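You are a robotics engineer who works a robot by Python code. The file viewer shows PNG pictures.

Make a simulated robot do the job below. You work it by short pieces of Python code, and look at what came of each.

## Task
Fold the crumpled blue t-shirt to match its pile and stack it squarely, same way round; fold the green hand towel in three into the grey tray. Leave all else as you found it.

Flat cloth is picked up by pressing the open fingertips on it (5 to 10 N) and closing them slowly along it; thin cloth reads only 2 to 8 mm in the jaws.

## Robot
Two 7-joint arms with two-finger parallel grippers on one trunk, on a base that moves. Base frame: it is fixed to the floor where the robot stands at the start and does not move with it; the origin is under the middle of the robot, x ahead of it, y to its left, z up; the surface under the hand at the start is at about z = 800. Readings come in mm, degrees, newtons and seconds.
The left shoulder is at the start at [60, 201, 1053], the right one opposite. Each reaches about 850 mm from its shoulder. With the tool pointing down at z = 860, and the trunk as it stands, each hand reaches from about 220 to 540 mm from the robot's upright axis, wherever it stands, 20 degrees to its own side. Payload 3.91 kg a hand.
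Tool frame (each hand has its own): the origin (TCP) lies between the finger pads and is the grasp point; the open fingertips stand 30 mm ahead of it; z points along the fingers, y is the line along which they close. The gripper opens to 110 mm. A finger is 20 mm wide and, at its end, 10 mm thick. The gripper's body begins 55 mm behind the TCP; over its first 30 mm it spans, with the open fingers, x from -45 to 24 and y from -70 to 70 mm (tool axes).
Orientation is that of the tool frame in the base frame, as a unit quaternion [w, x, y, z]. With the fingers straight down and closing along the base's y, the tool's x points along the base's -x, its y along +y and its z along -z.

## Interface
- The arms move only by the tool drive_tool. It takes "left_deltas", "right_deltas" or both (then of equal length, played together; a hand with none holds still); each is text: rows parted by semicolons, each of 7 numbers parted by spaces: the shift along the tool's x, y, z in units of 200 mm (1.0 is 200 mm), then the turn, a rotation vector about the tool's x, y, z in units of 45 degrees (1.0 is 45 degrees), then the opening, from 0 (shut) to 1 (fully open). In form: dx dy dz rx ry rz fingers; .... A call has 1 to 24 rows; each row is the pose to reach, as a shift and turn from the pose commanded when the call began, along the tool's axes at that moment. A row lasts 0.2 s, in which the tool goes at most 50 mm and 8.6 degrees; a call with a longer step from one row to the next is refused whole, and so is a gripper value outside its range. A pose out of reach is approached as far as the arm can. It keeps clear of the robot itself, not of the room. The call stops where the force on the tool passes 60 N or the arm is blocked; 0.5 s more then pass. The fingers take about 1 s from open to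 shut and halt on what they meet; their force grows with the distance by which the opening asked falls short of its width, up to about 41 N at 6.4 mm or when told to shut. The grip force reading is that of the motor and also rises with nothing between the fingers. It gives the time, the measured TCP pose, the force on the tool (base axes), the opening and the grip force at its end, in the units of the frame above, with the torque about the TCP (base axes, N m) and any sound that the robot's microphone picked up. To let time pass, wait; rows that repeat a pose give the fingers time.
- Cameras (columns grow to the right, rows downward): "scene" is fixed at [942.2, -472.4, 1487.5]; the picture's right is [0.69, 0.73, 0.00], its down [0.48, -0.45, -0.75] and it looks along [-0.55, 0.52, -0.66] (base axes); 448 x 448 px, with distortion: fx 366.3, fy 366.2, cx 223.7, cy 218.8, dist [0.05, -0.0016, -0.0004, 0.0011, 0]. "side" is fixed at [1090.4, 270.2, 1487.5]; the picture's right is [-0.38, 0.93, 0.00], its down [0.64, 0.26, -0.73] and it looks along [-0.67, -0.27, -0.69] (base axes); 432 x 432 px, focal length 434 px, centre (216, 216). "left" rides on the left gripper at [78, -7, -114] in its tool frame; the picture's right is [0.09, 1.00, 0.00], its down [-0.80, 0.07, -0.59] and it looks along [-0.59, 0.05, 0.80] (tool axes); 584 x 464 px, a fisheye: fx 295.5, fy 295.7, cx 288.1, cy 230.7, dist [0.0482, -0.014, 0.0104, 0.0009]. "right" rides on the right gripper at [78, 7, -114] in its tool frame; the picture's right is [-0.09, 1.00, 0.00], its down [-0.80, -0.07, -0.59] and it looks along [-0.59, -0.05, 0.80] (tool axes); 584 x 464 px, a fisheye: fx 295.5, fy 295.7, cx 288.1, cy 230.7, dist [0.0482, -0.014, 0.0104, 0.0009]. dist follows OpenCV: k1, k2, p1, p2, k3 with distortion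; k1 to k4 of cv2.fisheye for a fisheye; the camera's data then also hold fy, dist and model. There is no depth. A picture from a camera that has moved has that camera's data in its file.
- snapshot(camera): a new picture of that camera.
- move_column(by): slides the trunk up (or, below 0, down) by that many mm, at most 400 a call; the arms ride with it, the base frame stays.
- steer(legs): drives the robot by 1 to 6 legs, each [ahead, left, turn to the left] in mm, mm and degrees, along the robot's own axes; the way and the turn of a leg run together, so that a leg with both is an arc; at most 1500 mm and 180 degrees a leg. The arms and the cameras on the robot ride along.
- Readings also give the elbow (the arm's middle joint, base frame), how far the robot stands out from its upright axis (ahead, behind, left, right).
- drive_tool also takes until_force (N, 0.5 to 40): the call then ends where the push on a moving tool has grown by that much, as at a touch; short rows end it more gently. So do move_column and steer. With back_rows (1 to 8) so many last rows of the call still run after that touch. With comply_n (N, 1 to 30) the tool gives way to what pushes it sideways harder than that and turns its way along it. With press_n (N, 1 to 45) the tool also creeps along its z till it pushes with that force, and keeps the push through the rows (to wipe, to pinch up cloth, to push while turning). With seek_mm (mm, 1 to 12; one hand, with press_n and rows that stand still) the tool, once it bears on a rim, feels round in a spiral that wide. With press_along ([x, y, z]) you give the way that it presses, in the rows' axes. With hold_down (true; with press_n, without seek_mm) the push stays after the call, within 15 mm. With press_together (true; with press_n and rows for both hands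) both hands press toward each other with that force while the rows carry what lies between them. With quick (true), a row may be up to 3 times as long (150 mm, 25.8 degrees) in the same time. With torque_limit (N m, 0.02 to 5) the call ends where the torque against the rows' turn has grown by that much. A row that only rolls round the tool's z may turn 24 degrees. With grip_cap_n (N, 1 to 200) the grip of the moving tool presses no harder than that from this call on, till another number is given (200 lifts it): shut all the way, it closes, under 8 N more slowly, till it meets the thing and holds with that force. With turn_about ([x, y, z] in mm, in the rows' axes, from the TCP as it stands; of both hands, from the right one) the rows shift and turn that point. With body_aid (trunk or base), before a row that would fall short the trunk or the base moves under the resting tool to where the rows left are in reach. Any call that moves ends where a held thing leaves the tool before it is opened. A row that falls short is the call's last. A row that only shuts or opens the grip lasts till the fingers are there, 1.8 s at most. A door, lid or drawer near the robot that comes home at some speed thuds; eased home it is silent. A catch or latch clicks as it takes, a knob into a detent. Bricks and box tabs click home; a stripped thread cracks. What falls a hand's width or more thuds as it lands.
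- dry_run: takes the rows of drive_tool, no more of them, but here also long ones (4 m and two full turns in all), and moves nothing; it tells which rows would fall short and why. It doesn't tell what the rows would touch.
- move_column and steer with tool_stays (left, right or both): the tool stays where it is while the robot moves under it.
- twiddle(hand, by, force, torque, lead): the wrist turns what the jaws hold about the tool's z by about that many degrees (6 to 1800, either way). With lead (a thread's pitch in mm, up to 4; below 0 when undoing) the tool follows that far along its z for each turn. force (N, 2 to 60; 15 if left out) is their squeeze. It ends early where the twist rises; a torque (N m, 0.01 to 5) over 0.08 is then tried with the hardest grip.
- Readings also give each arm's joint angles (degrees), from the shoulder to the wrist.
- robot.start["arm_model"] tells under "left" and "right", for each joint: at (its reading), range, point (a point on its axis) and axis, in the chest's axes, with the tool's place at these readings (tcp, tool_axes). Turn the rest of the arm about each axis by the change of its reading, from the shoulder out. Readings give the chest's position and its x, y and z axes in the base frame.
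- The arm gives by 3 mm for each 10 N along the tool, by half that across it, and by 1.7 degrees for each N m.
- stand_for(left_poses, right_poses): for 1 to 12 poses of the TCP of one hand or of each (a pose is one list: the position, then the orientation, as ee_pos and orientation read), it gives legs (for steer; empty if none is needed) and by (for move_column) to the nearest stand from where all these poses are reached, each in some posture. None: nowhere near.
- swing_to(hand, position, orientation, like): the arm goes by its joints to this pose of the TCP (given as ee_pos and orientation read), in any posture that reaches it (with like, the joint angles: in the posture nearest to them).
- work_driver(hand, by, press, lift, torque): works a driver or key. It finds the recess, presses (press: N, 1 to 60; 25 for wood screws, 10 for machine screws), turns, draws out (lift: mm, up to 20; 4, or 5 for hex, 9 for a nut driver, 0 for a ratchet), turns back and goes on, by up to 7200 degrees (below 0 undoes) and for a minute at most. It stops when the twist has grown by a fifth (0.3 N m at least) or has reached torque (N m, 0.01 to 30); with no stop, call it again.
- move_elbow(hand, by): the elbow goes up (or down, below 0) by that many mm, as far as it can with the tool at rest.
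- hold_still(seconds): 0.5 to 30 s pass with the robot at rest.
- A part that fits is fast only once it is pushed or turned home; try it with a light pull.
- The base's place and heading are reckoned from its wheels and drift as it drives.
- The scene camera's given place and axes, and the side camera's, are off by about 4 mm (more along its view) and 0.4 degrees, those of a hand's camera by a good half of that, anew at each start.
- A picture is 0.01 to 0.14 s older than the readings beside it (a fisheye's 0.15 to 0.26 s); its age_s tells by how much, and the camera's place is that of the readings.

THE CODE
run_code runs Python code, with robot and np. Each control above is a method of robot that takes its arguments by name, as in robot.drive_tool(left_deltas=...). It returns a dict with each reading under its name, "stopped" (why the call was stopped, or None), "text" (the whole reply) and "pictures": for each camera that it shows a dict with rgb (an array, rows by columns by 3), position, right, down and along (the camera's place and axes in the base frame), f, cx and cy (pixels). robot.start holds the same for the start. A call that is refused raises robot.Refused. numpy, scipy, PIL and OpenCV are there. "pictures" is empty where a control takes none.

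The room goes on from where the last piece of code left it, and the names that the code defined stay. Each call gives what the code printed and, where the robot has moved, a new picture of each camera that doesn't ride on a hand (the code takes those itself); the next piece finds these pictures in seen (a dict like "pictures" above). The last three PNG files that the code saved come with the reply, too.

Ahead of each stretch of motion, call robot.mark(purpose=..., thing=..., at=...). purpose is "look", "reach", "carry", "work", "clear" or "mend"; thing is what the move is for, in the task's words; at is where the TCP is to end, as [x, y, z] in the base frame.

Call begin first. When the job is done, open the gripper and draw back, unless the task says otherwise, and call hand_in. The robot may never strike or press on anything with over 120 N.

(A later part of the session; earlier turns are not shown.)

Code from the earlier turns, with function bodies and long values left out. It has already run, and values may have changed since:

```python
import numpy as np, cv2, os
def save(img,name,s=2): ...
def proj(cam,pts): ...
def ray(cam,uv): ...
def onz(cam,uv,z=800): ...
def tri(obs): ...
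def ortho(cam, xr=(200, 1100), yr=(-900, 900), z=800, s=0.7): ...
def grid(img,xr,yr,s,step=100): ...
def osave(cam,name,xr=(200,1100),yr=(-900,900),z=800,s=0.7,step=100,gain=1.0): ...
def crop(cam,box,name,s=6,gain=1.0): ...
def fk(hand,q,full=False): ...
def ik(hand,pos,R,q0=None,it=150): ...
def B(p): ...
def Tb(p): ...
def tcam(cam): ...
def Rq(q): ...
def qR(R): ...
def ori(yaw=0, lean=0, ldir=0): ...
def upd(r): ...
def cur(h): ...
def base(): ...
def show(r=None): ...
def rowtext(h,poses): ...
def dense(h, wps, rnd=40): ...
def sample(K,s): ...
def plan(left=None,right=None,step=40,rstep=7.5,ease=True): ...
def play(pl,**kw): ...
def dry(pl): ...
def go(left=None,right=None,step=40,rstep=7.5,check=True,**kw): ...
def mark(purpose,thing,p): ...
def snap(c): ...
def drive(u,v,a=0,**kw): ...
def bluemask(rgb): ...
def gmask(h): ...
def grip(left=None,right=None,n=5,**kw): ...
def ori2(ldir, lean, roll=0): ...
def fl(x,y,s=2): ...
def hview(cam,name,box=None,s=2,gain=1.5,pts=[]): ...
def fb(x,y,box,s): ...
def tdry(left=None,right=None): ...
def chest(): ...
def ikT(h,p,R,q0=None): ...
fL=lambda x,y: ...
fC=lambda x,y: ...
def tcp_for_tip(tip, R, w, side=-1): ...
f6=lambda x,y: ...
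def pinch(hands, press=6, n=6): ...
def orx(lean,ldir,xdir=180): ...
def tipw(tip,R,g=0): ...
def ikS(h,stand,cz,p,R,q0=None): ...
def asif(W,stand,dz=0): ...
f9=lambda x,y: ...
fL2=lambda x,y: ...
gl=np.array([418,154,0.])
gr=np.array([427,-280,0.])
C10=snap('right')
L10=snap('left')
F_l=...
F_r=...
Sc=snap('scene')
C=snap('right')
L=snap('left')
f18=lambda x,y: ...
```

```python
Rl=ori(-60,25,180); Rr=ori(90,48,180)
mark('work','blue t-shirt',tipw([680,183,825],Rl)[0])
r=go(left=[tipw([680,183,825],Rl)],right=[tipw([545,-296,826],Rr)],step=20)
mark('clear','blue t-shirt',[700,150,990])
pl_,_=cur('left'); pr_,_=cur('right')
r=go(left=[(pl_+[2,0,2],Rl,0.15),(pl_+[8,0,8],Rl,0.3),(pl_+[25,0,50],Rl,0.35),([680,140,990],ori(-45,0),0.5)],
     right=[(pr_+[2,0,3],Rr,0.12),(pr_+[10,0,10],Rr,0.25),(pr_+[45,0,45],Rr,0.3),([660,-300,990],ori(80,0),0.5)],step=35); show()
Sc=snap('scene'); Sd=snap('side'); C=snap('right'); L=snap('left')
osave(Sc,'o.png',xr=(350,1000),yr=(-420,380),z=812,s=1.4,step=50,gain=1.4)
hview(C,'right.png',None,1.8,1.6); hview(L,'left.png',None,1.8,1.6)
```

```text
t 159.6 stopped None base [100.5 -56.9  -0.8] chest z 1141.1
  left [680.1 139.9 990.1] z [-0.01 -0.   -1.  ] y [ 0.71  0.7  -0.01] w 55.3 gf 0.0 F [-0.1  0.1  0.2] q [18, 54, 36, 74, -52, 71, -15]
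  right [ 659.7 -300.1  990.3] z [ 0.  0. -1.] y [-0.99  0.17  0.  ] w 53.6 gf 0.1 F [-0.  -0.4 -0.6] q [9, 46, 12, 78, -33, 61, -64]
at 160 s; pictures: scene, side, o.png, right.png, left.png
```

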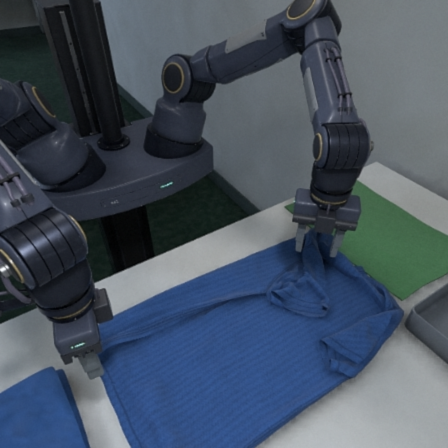

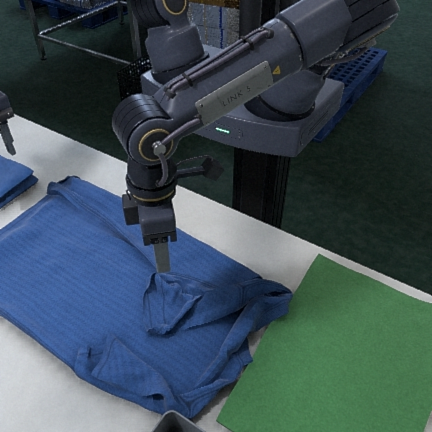

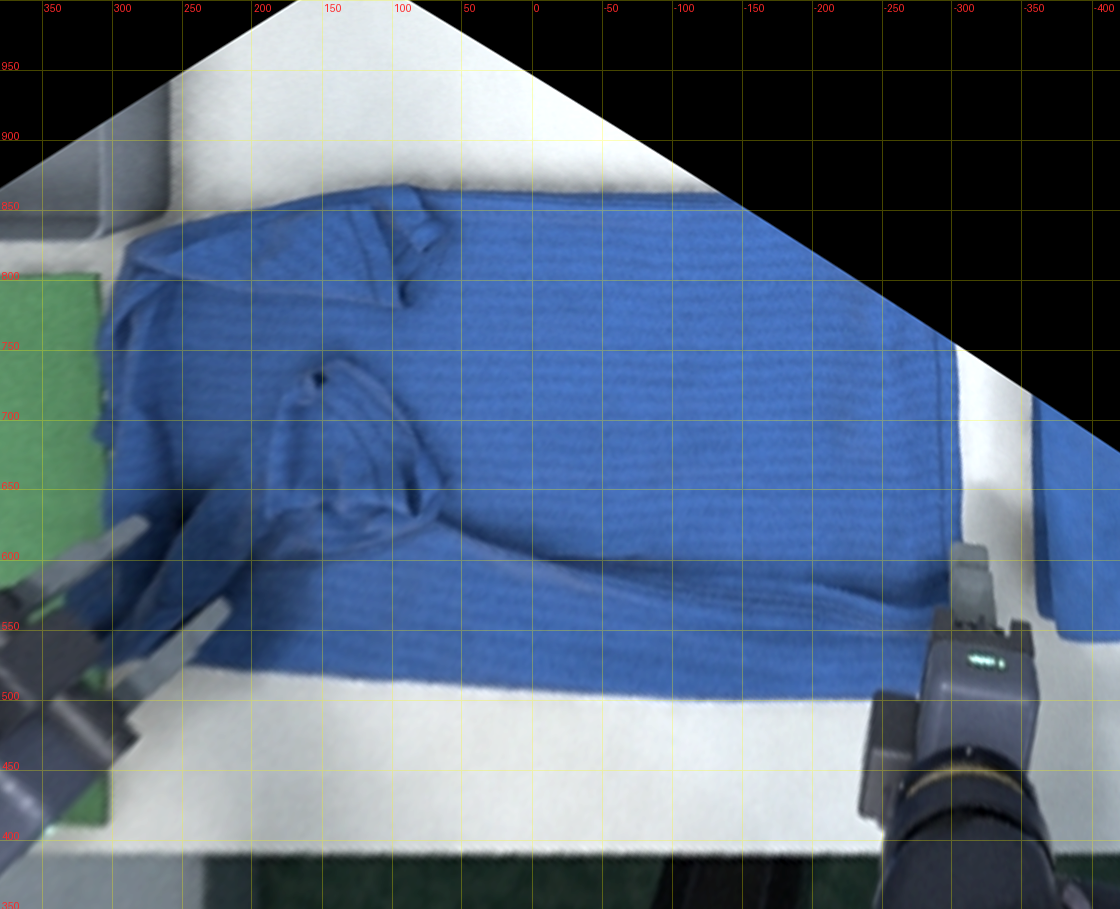

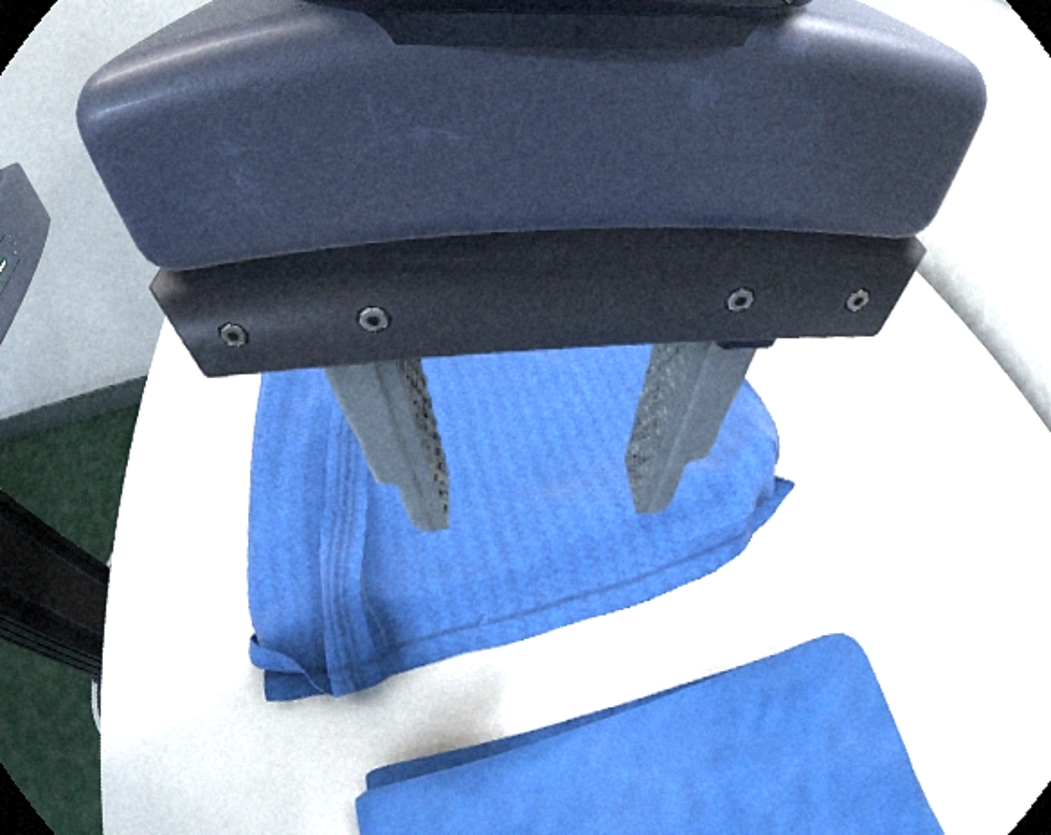

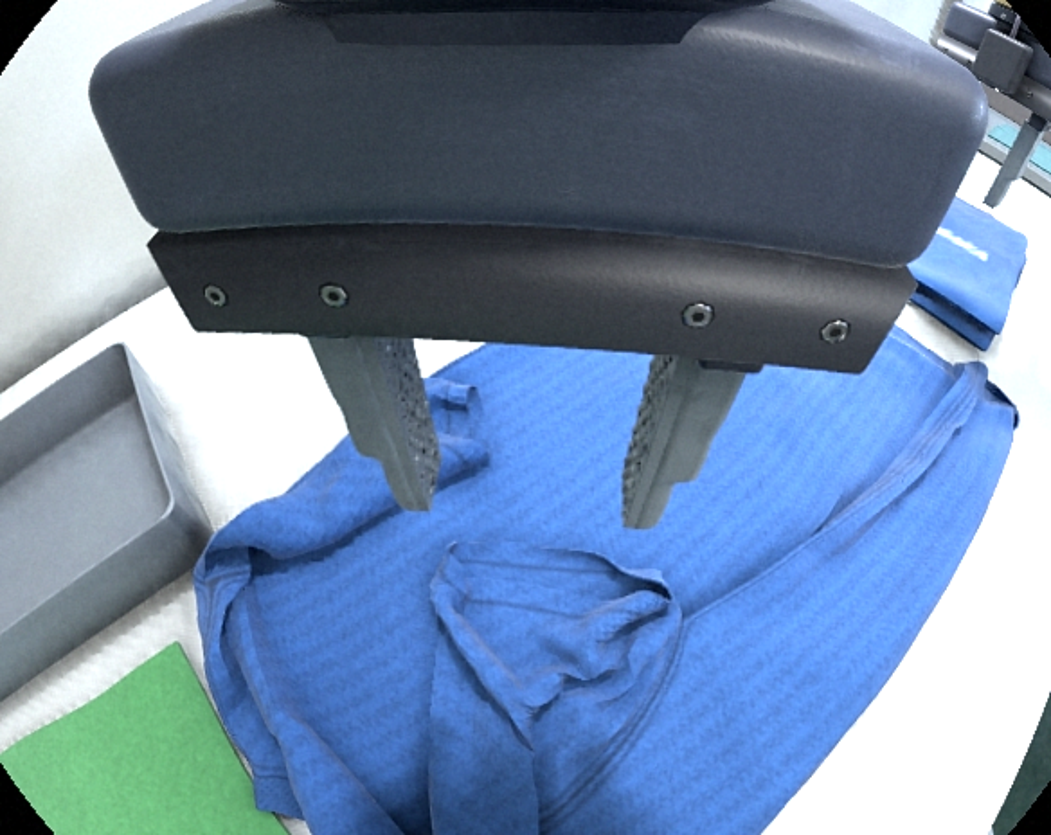

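```python
print('near fold',[onz(L,f18(*q),812).round(0).tolist() for q in [(1015,440),(985,528),(900,655),(765,828)]],[onz(C,f18(*q),812).round(0).tolist() for q in [(261,380),(248,550),(266,700)]])
print('far hem',[onz(C,f18(*q),808).round(0).tolist() for q in [(795,485),(778,440),(750,385),(742,553)]])
mark('reach','blue t-shirt',[780,115,890])
r=drive(218,-60,0); show()
Rs=ori(-90,28,0)
r=go(left=[tipw([790,118,870],Rs,0.41)],right=[([845,-275,905],ori(90),0.5)],step=35); show()
C=snap('right'); L=snap('left')
hview(C,'right.png',(110,170,480,464),3,1.6); hview(L,'left.png',(110,170,480,464),3,1.8)
```

```text
near fold [[493.0, -260.0, 812.0], [490.0, -143.0, 812.0], [504.0, -6.0, 812.0], [509.0, 128.0, 812.0]] [[499.0, -75.0, 812.0], [495.0, -220.0, 812.0], [503.0, -316.0, 812.0]]
far hem [[855.0, -264.0, 808.0], [862.0, -227.0, 808.0], [866.0, -175.0, 808.0], [795.0, -296.0, 808.0]]
t 161.2 stopped None base [ 2.204e+02 -5.520e+01  1.000e-01] chest z 1141.0
  left [798.6 146.7 989.4] z [-0.01 -0.   -1.  ] y [ 0.7   0.71 -0.01] w 55.3 gf 0.1 F [-0.1  0.1  0.2] q [18, 54, 36, 74, -52, 71, -15]
  right [ 786.  -293.8  989.8] z [-0. -0. -1.] y [-0.99  0.15  0.  ] w 53.6 gf 0.0 F [-0.6 -0.2 -0.1] q [9, 46, 12, 78, -33, 61, -64]
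t 164.1 stopped None base [ 2.205e+02 -5.530e+01  1.000e-01] chest z 1141.0
  left [775.6 117.7 896.5] z [ 0.47 -0.   -0.88] y [0.88 0.   0.47] w 45.4 gf 0.0 F [ 0.  -0.1  0.4] q [18, 54, 24, 104, -106, 34, -5]
  right [ 844.5 -273.7  905.6] z [-0. -0. -1.] y [-1. -0.  0.] w 53.6 gf 0.1 F [-0.5 -0.5 -0.2] q [8, 64, 12, 60, -36, 61, -74]
at 164 s; pictures: scene, side, right.png, left.png
```

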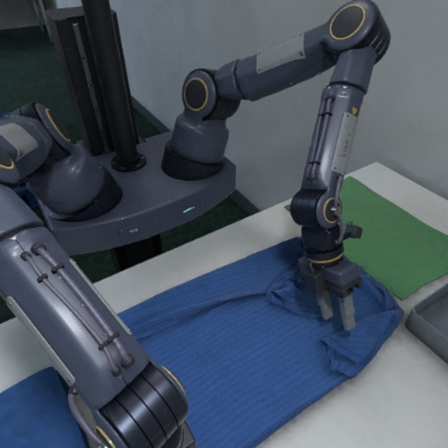

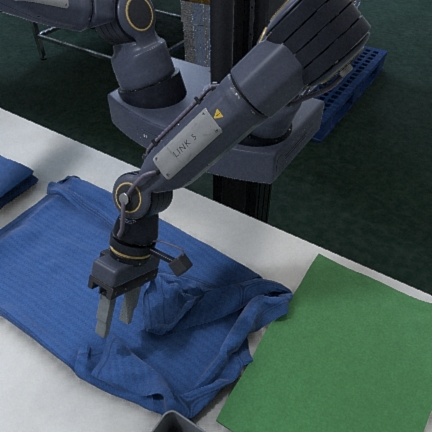

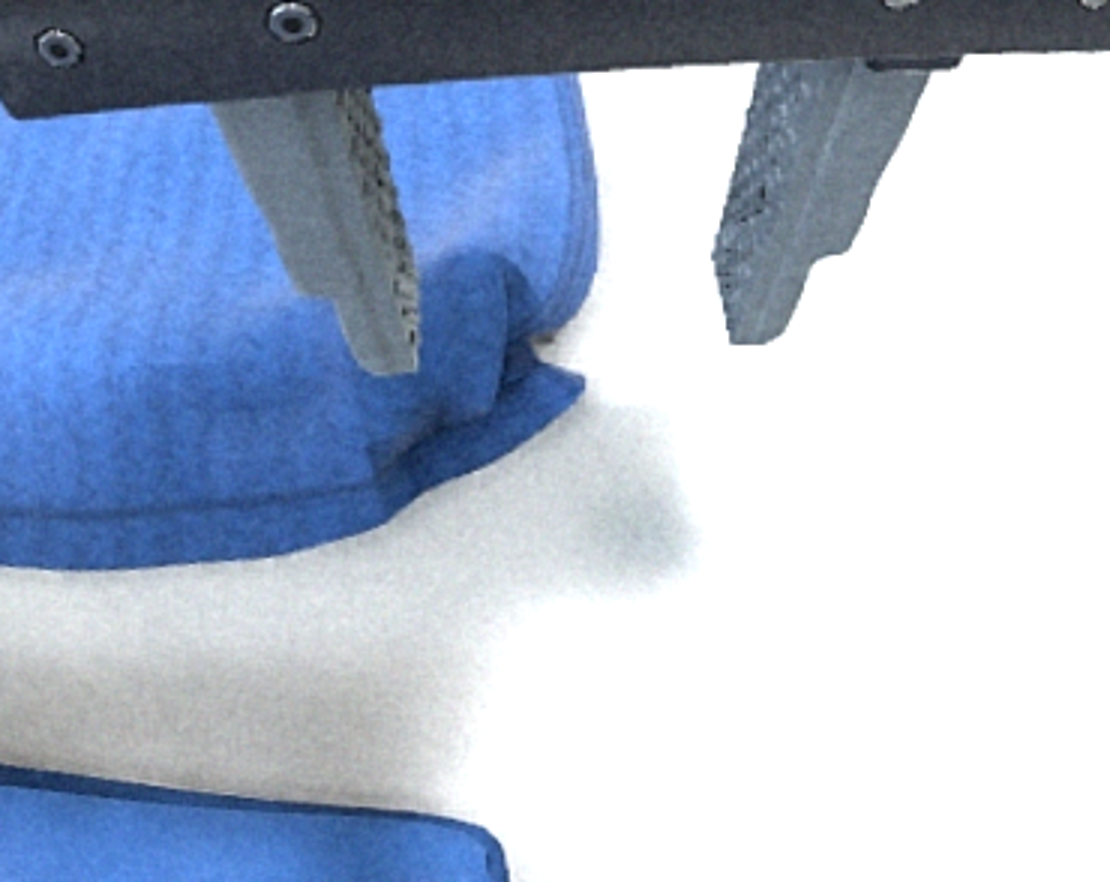

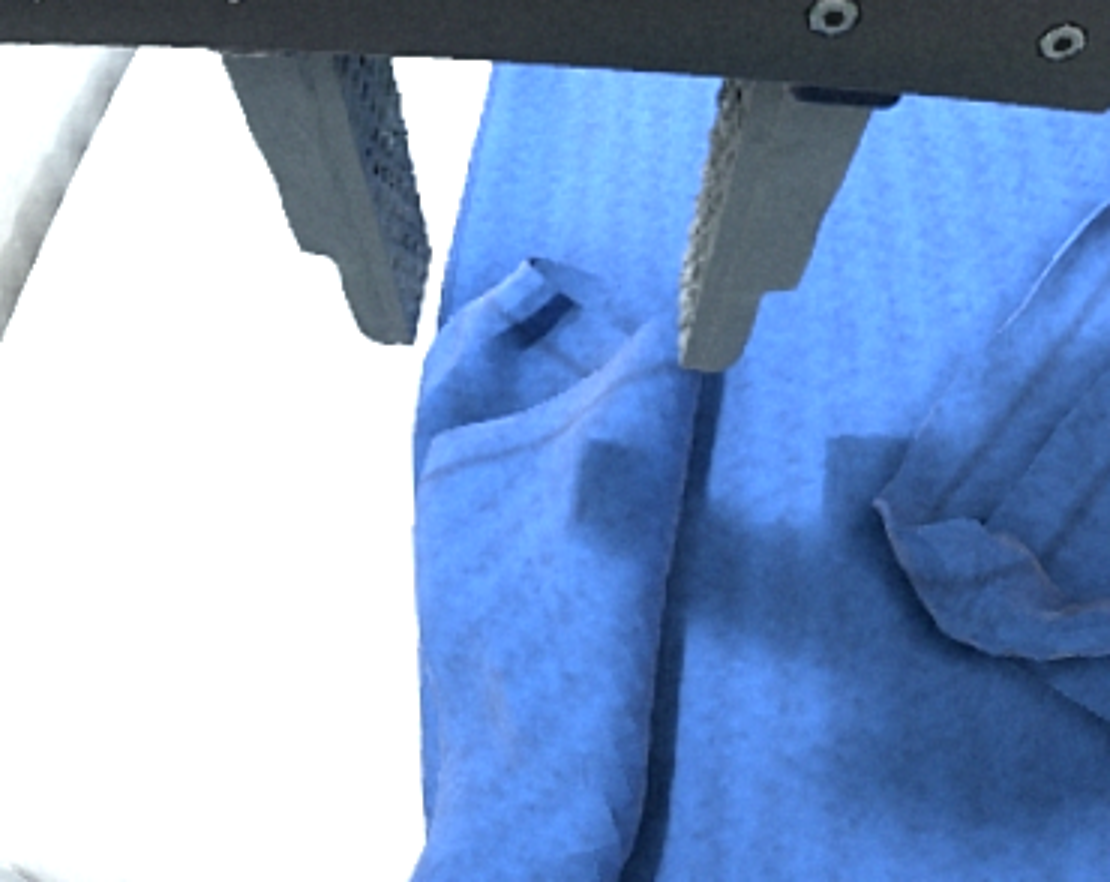

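```python
for z in [808,816,824]:
    print(z,'sleeve edge',[onz(L,f9(*q),z).round(0).tolist() for q in [(698,385),(685,500),(655,700)]],'hem line',onz(L,f9(540,440),z).round(0))
Sc=snap('scene'); Sd=snap('side')
print('hem',[onz(C,f9(*q),807).round(0).tolist() for q in [(585,385),(535,345),(598,240),(385,525),(492,412),(100,570)]])
print('pile far corner',onz(C,f9(490,830),830).round(0))
osave(C,'o.png',xr=(740,900),yr=(-340,-180),z=808,s=6,step=20,gain=1.7)
```

```text
808 sleeve edge [[785.0, 107.0, 808.0], [788.0, 136.0, 808.0], [793.0, 181.0, 808.0]] hem line [828. 117. 808.]
816 sleeve edge [[782.0, 111.0, 816.0], [785.0, 138.0, 816.0], [789.0, 181.0, 816.0]] hem line [823. 120. 816.]
824 sleeve edge [[779.0, 115.0, 824.0], [782.0, 141.0, 824.0], [786.0, 182.0, 824.0]] hem line [818. 124. 824.]
hem [[853.0, -259.0, 807.0], [841.0, -246.0, 807.0], [861.0, -214.0, 807.0], [801.0, -292.0, 807.0], [828.0, -264.0, 807.0], [726.0, -304.0, 807.0]]
pile far corner [ 823. -364.  830.]
at 164 s; pictures: o.png
```

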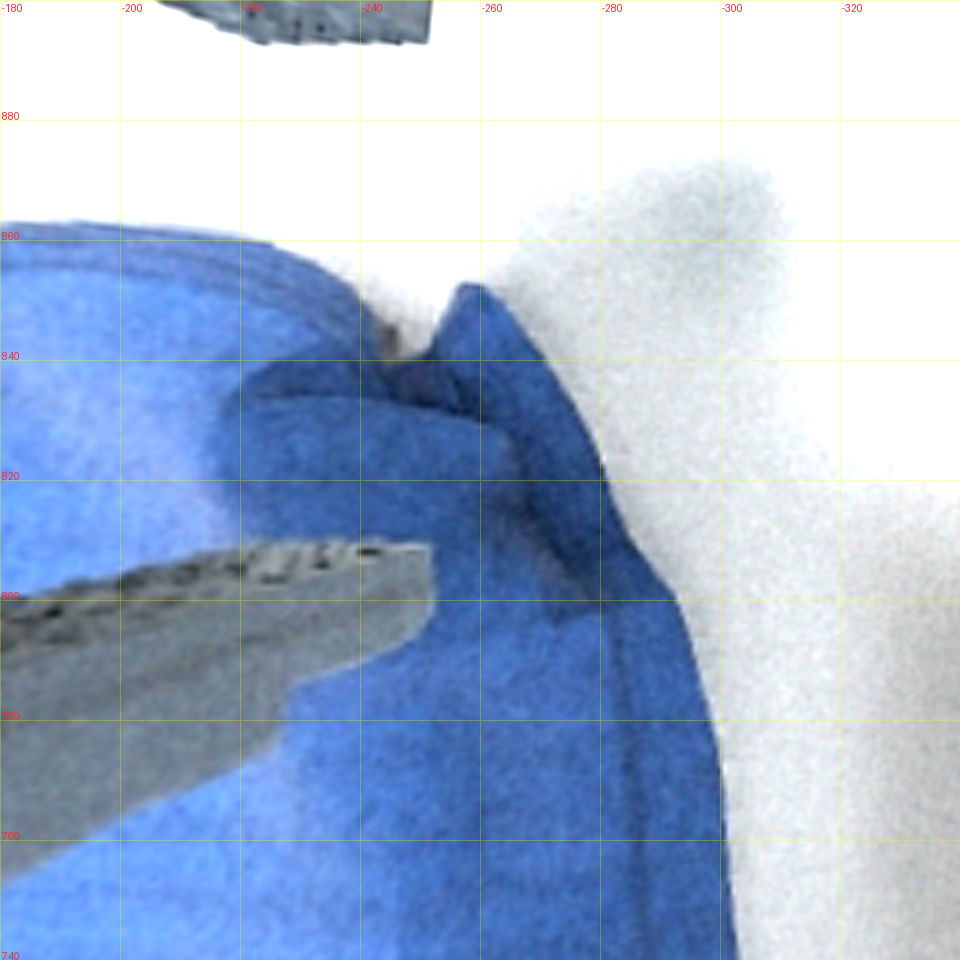

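```python
yd=np.array([1.,0,0]); gr=np.array([846,-233,0.])
t1=np.array([772,122,811.]); t2=np.array([790,122,811.])
mark('reach','blue t-shirt',tcp_for_tip(t2,Rs,45))
r=go(left=[(tcp_for_tip(t1+[0,0,15],Rs,45),Rs,0.41),(tcp_for_tip(t1,Rs,45),Rs,0.41),(tcp_for_tip(t2,Rs,45),Rs,0.41)],
     right=[(gr+[0,0,865],ori(90),0.46),(gr+[0,0,845],ori(90),0.46),(gr+[0,0,836],ori(90),0.46)],step=16); show()
L=snap('left'); hview(L,'left.png',(110,170,480,464),2.5,1.8)
ps=[]
for i,w in enumerate([36,27,18,9,0,0]):
    t=t2+yd*min(12,3*(i+1)); t[2]=810.5
    ps.append((tcp_for_tip(t,Rs,max(w,3)),Rs,w/110))
r=play({'left':ps})
r=pinch(['right'],n=5); show()
C=snap('right'); L=snap('left')
hview(C,'right.png',(110,170,480,464),2.5,1.6); hview(L,'left2.png',(110,170,480,464),2.5,1.8)
```

```text
t 166.0 stopped None base [ 2.205e+02 -5.530e+01  1.000e-01] chest z 1141.0
  left [795.7 122.3 848.3] z [ 0.47 -0.   -0.88] y [0.88 0.   0.47] w 45.4 gf 0.0 F [-0.2 -0.1  0.6] q [18, 62, 22, 97, -111, 32, -3]
  right [ 846.3 -233.3  836.1] z [ 0.01 -0.   -1.  ] y [-1.   -0.   -0.01] w 50.5 gf 0.1 F [-0.1 -0.5  0.8] q [6, 73, 10, 58, -38, 54, -70]
pressed right [ 846.3 -233.1  834.3] [0.0, -0.8, 5.6]
t 171.1 stopped None base [ 2.205e+02 -5.530e+01  1.000e-01] chest z 1141.1
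  left [789.  122.3 838.1] z [ 0.47 -0.   -0.88] y [ 0.88 -0.01  0.47] w 3.6 gf 25.0 F [ 0.4 -0.2  1.8] q [19, 63, 21, 98, -115, 32, 0]
  right [ 846.6 -233.   834.6] z [ 0.01  0.   -1.  ] y [-1.    0.   -0.01] w 3.6 gf 41.5 F [-0.  -0.8  6.1] q [6, 73, 10, 57, -38, 54, -70]
at 171 s; pictures: scene, side, left.png, right.png, left2.png
```

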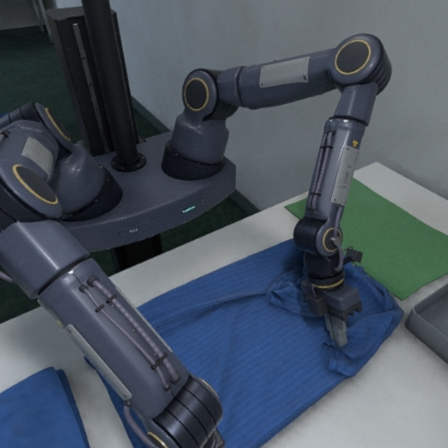

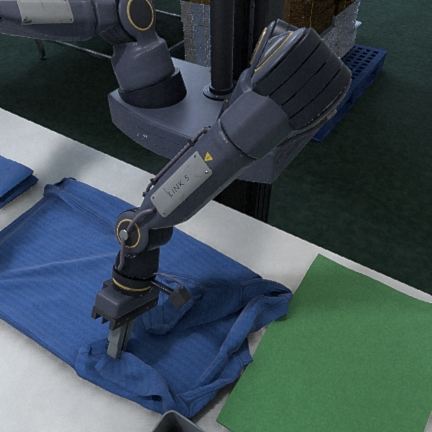

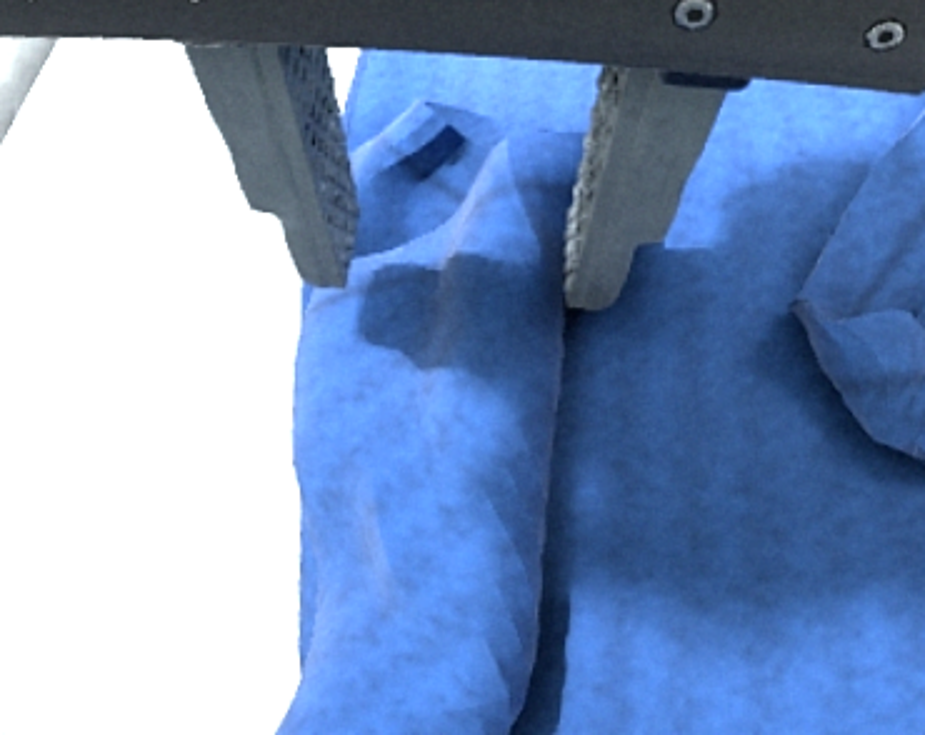

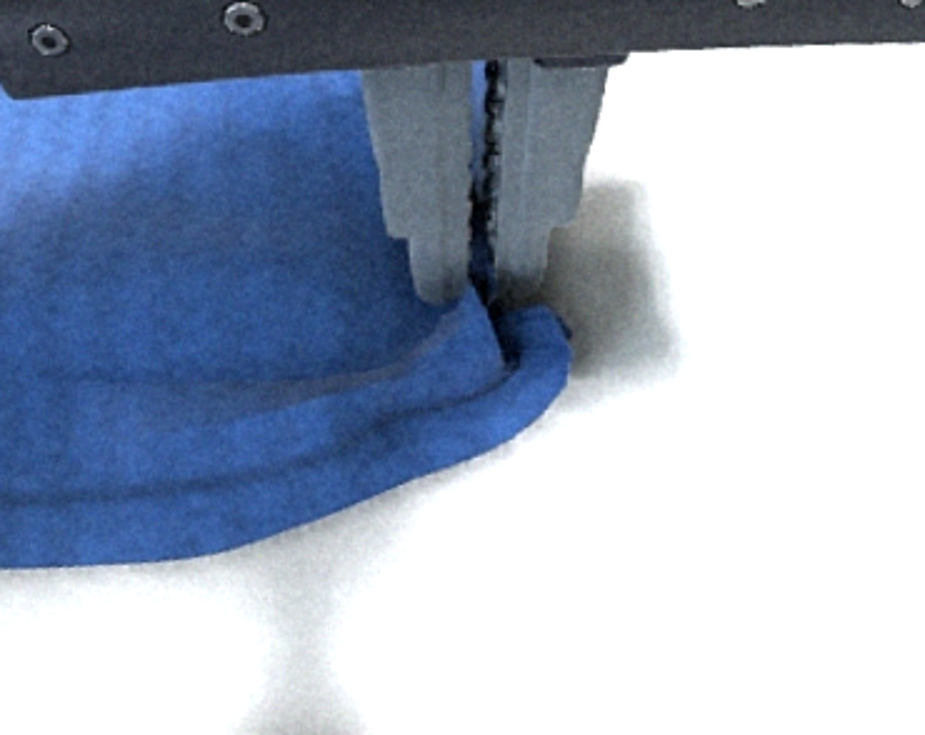

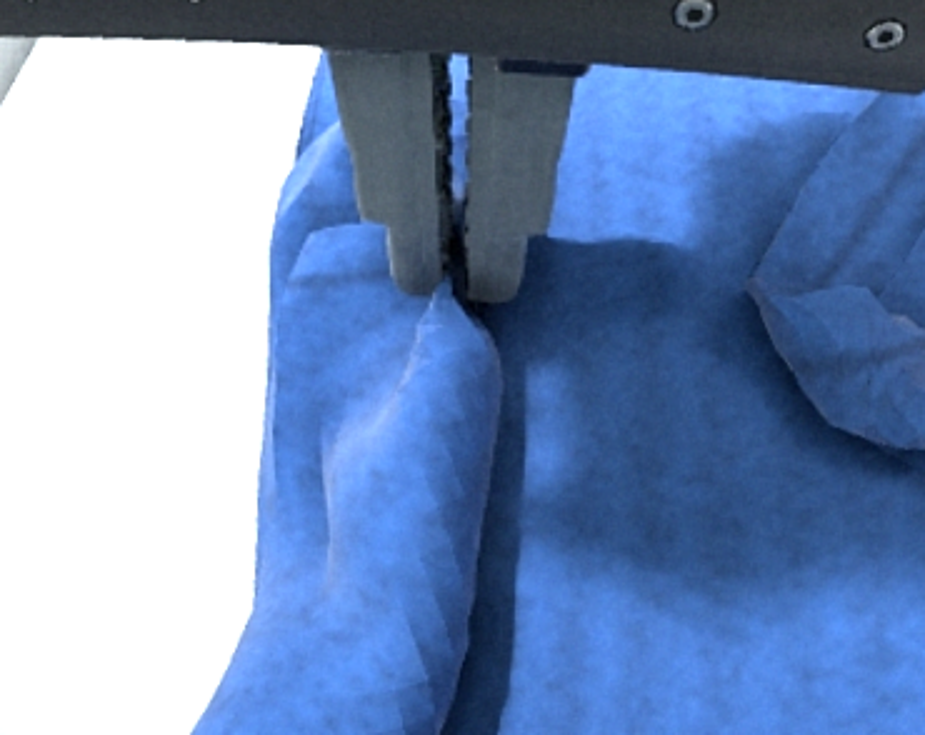

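```python
F_l=[tipw([800,130,865],ori(-90,25,0)),tipw([760,155,935],ori(-95,20,0)),tipw([690,172,930],ori(-100,25,0)),tipw([645,178,880],ori(-105,30,0))]
F_r=[tipw([842,-238,825],ori(90)),tipw([810,-246,862],ori(90,12,0)),tipw([760,-252,862],ori(90,28,0)),tipw([725,-256,838],ori(90,42,0))]
mark('work','blue t-shirt',F_l[-1][0])
r=go(left=F_l,right=F_r,step=28); show()
Sc=snap('scene'); Sd=snap('side'); C=snap('right'); L=snap('left')
osave(Sc,'o.png',xr=(350,1000),yr=(-420,380),z=812,s=1.4,step=50,gain=1.4)
hview(C,'right.png',None,1.8,1.6); hview(L,'left.png',None,1.8,1.6)
```

```text
t 174.4 stopped None base [ 2.205e+02 -5.530e+01  1.000e-01] chest z 1141.8
  left [630.2 177.7 906.4] z [ 0.5   0.   -0.87] y [ 0.84 -0.25  0.48] w 3.6 gf 25.5 F [ 0.4 -1.8  0.4] q [36, 42, 28, 134, -138, 38, 6]
  right [ 704.4 -255.1  858.6] z [ 0.67 -0.   -0.75] y [-0.75 -0.   -0.67] w 3.5 gf 40.6 F [-0.4  1.4 -0.1] q [-40, 81, -55, 123, -20, -48, -39]
at 177 s; pictures: scene, side, o.png, right.png, left.png
```

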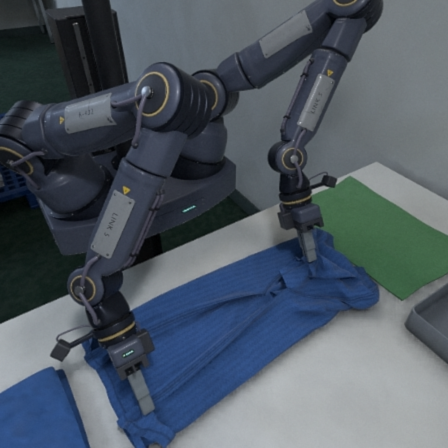

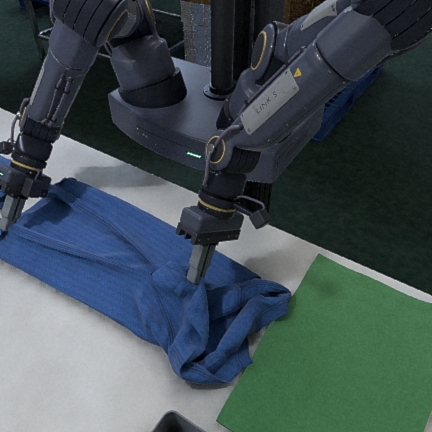

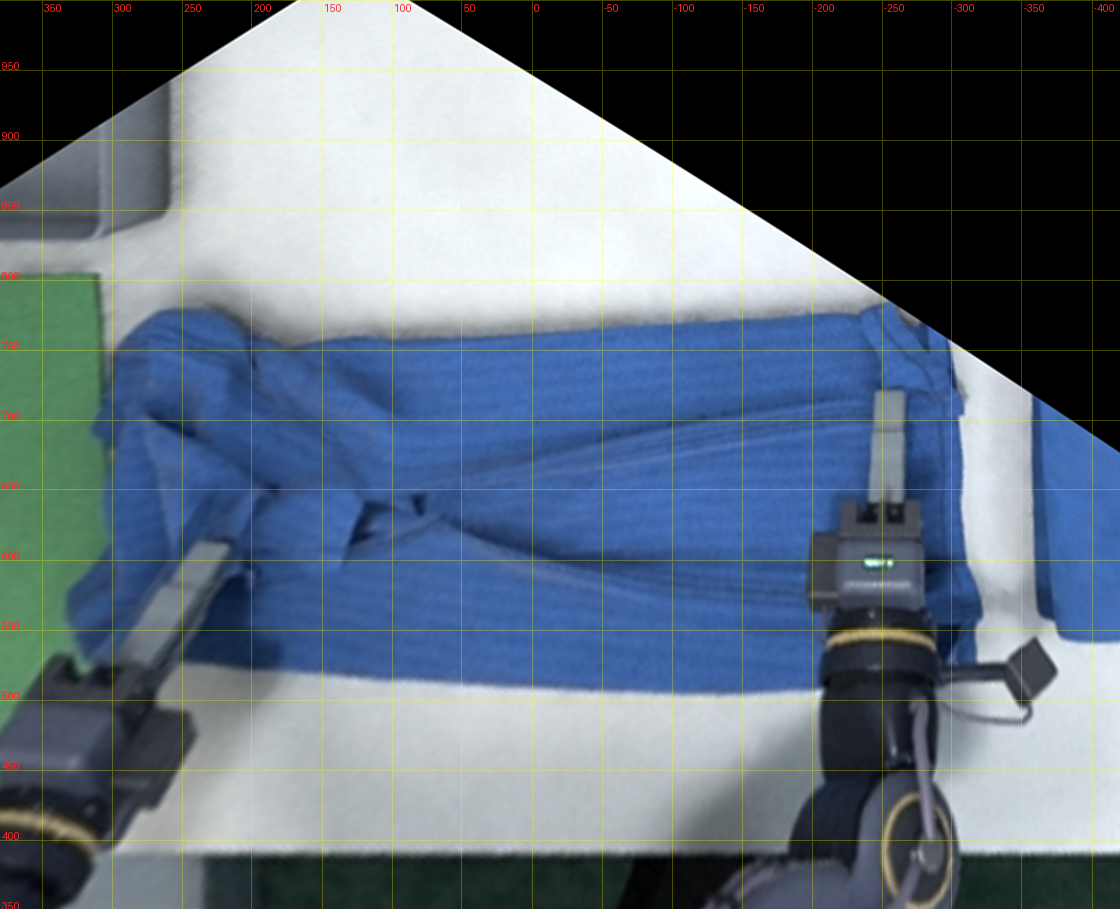

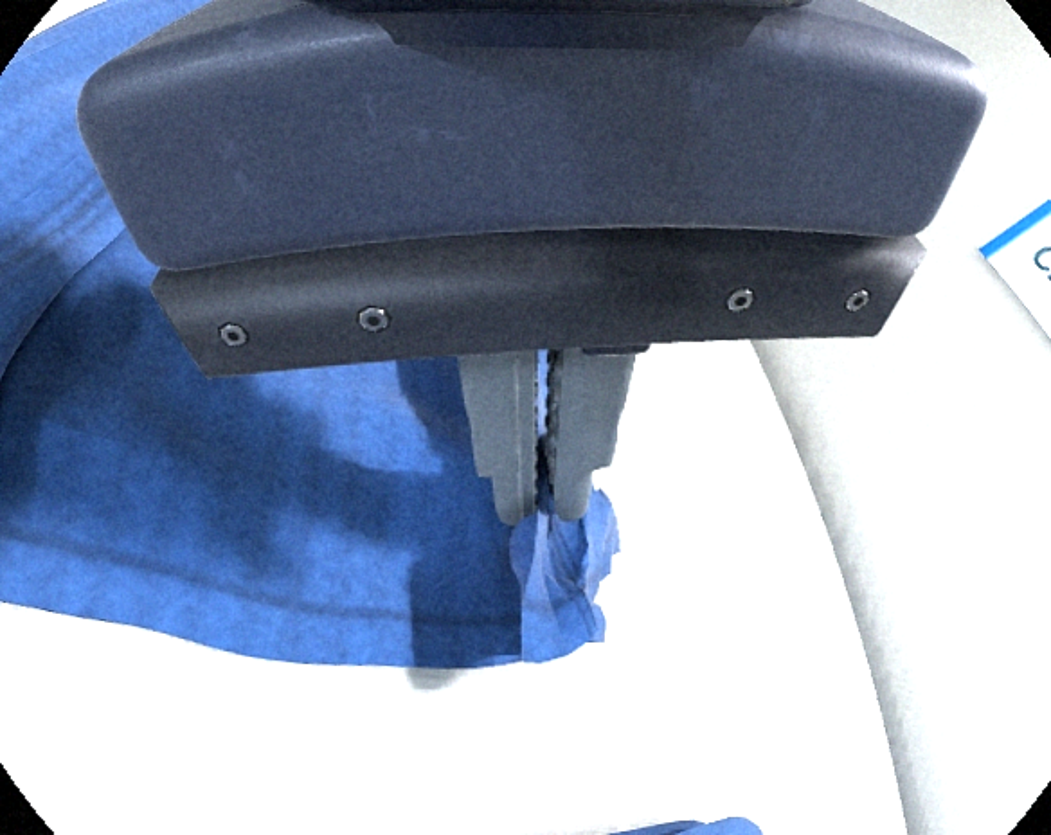

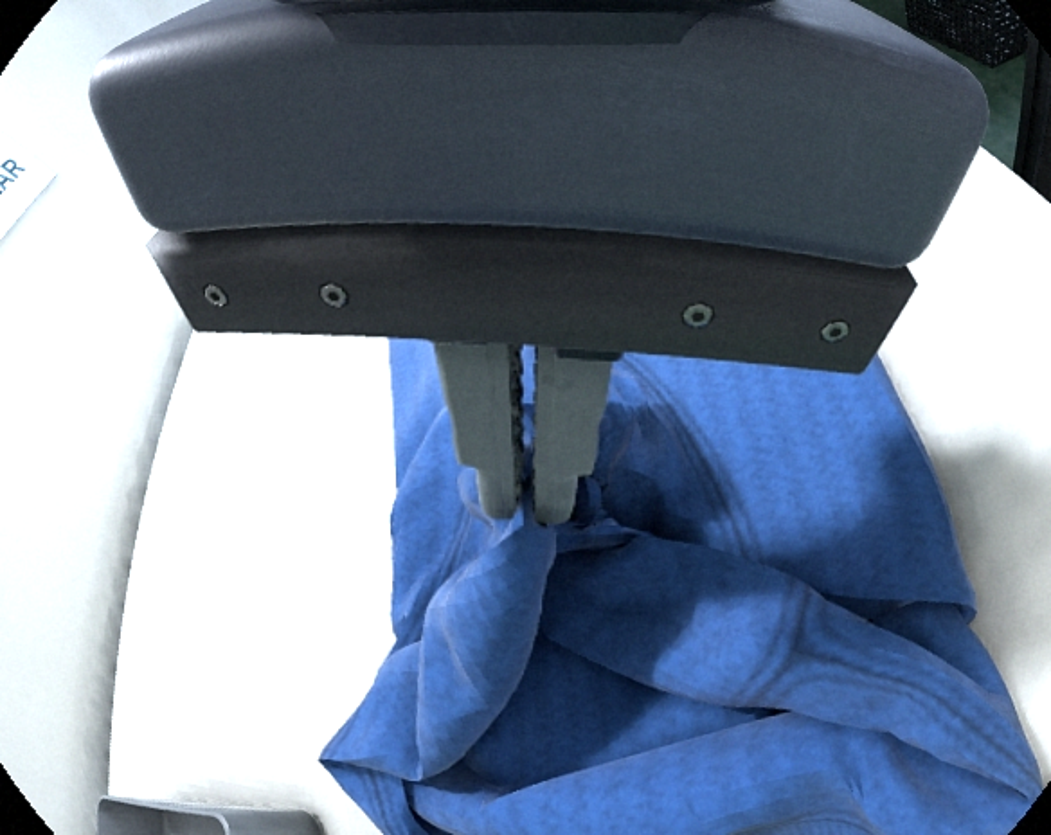

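```python
F_l=[tipw([690,168,895],ori(-105,28,0)),tipw([700,168,875],ori(-105,28,0))]
F_r=[tipw([728,-257,840],ori(90,42,0)),tipw([728,-259,834],ori(90,44,0))]
mark('work','blue t-shirt',F_l[-1][0])
r=go(left=F_l,right=F_r,step=20); show()
Sc=snap('scene'); Sd=snap('side'); C=snap('right'); L=snap('left')
osave(Sc,'o.png',xr=(350,1000),yr=(-420,380),z=812,s=1.4,step=50,gain=1.4)
hview(L,'left.png',None,1.8,1.6)
```

```text
t 180.4 stopped None base [ 2.205e+02 -5.530e+01  1.000e-01] chest z 1141.8
  left [685.5 168.3 901.5] z [ 0.47  0.   -0.88] y [ 0.85 -0.26  0.46] w 3.6 gf 25.4 F [-0.  -0.5  0.4] q [28, 45, 24, 123, -125, 33, -4]
  right [ 707.2 -259.4  855.4] z [ 0.7  -0.   -0.72] y [-0.72  0.01 -0.7 ] w 3.5 gf 41.5 F [-0.4  1.  -0.1] q [-39, 83, -55, 122, -17, -52, -40]
at 181 s; pictures: scene, side, o.png, left.png
```

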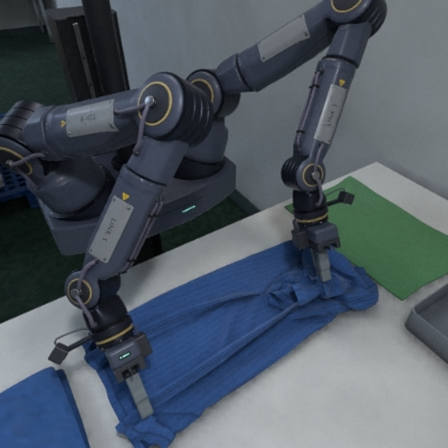

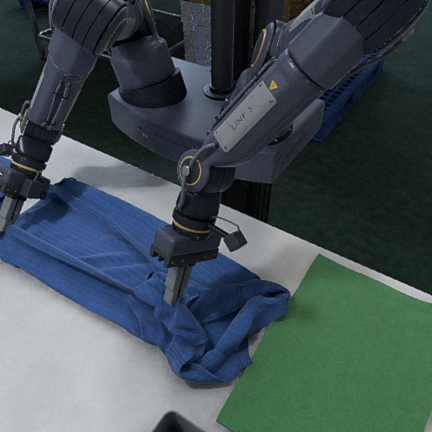

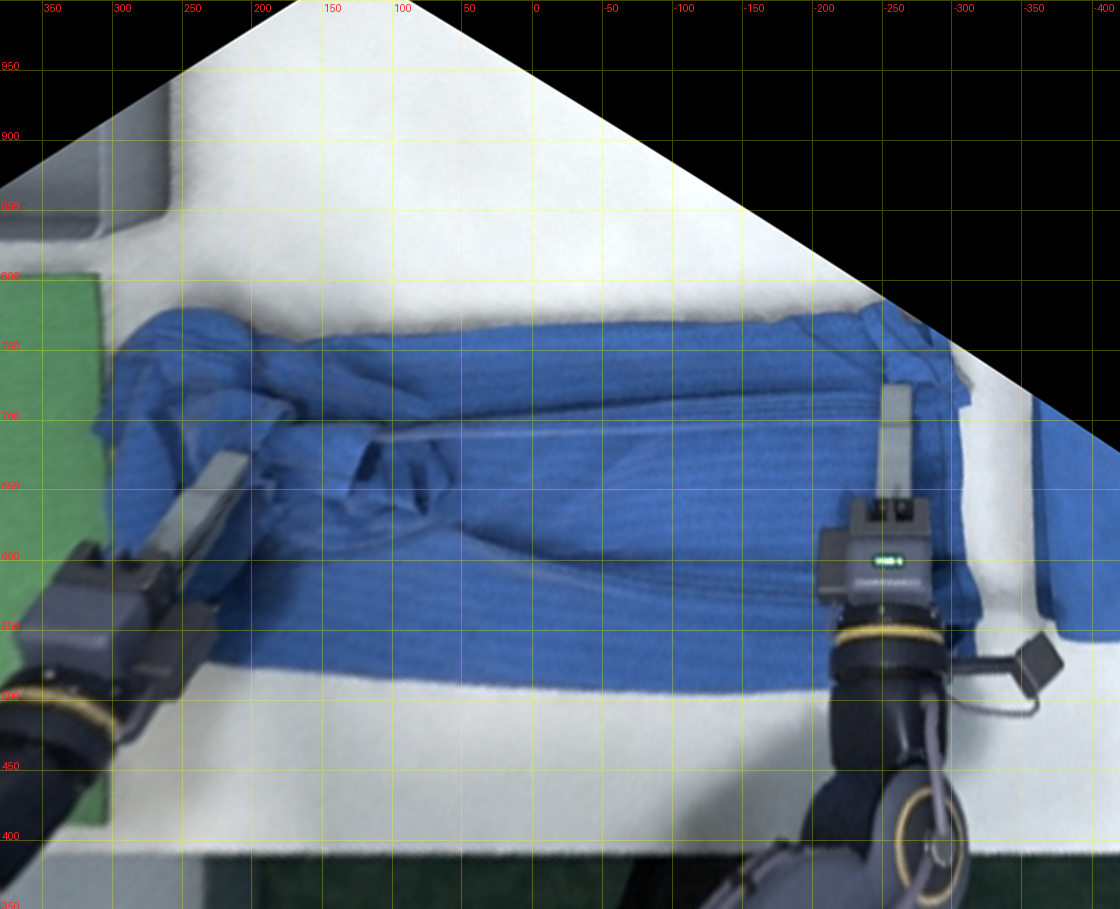

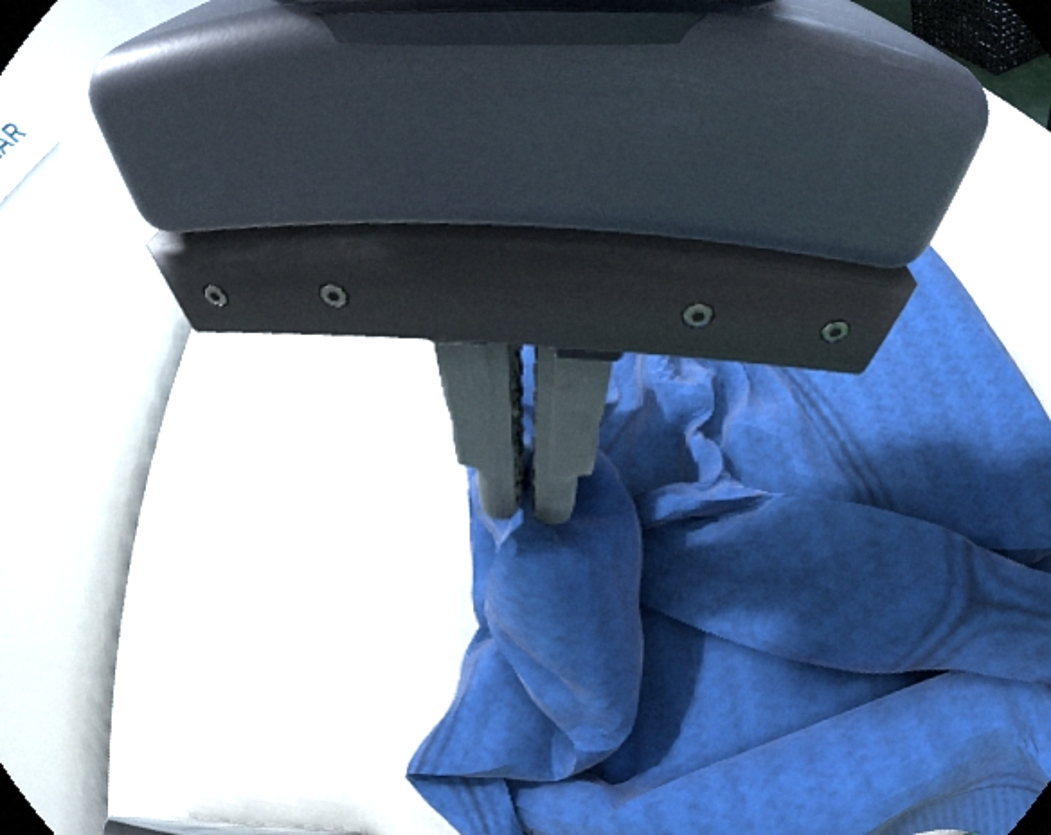

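```python
pr_,Rr=cur('right')
F_l=[tipw([770,165,925],ori(-100,15,0)),tipw([835,165,905],ori(-95,5,0))]
F_r=[tipw([745,-259,848],ori(90,35,0)),tipw([750,-259,850],ori(90,35,0))]
mark('mend','blue t-shirt',F_l[-1][0])
r=go(left=F_l,right=F_r,step=28); show()
Sc=snap('scene'); Sd=snap('side'); L=snap('left')
osave(Sc,'o.png',xr=(350,1000),yr=(-420,380),z=806,s=1.4,step=50,gain=1.4)
hview(L,'left.png',None,1.8,1.6); crop(Sd,(0,160,310,420),'c2.png',3.6,1.8)
```

```text
t 182.7 stopped None base [ 2.205e+02 -5.530e+01  1.000e-01] chest z 1141.1
  left [832.1 164.1 934.4] z [ 0.09  0.   -1.  ] y [ 0.99 -0.09  0.09] w 3.6 gf 25.1 F [-0.4 -0.8  0.1] q [18, 59, 29, 70, -54, 60, -68]
  right [ 733.7 -259.3  874.3] z [ 0.58 -0.   -0.82] y [-0.82 -0.   -0.58] w 3.5 gf 40.9 F [-0.2  0.9 -0.4] q [-36, 71, -54, 116, -36, -33, -33]
at 183 s; pictures: scene, side, o.png, left.png, c2.png
```

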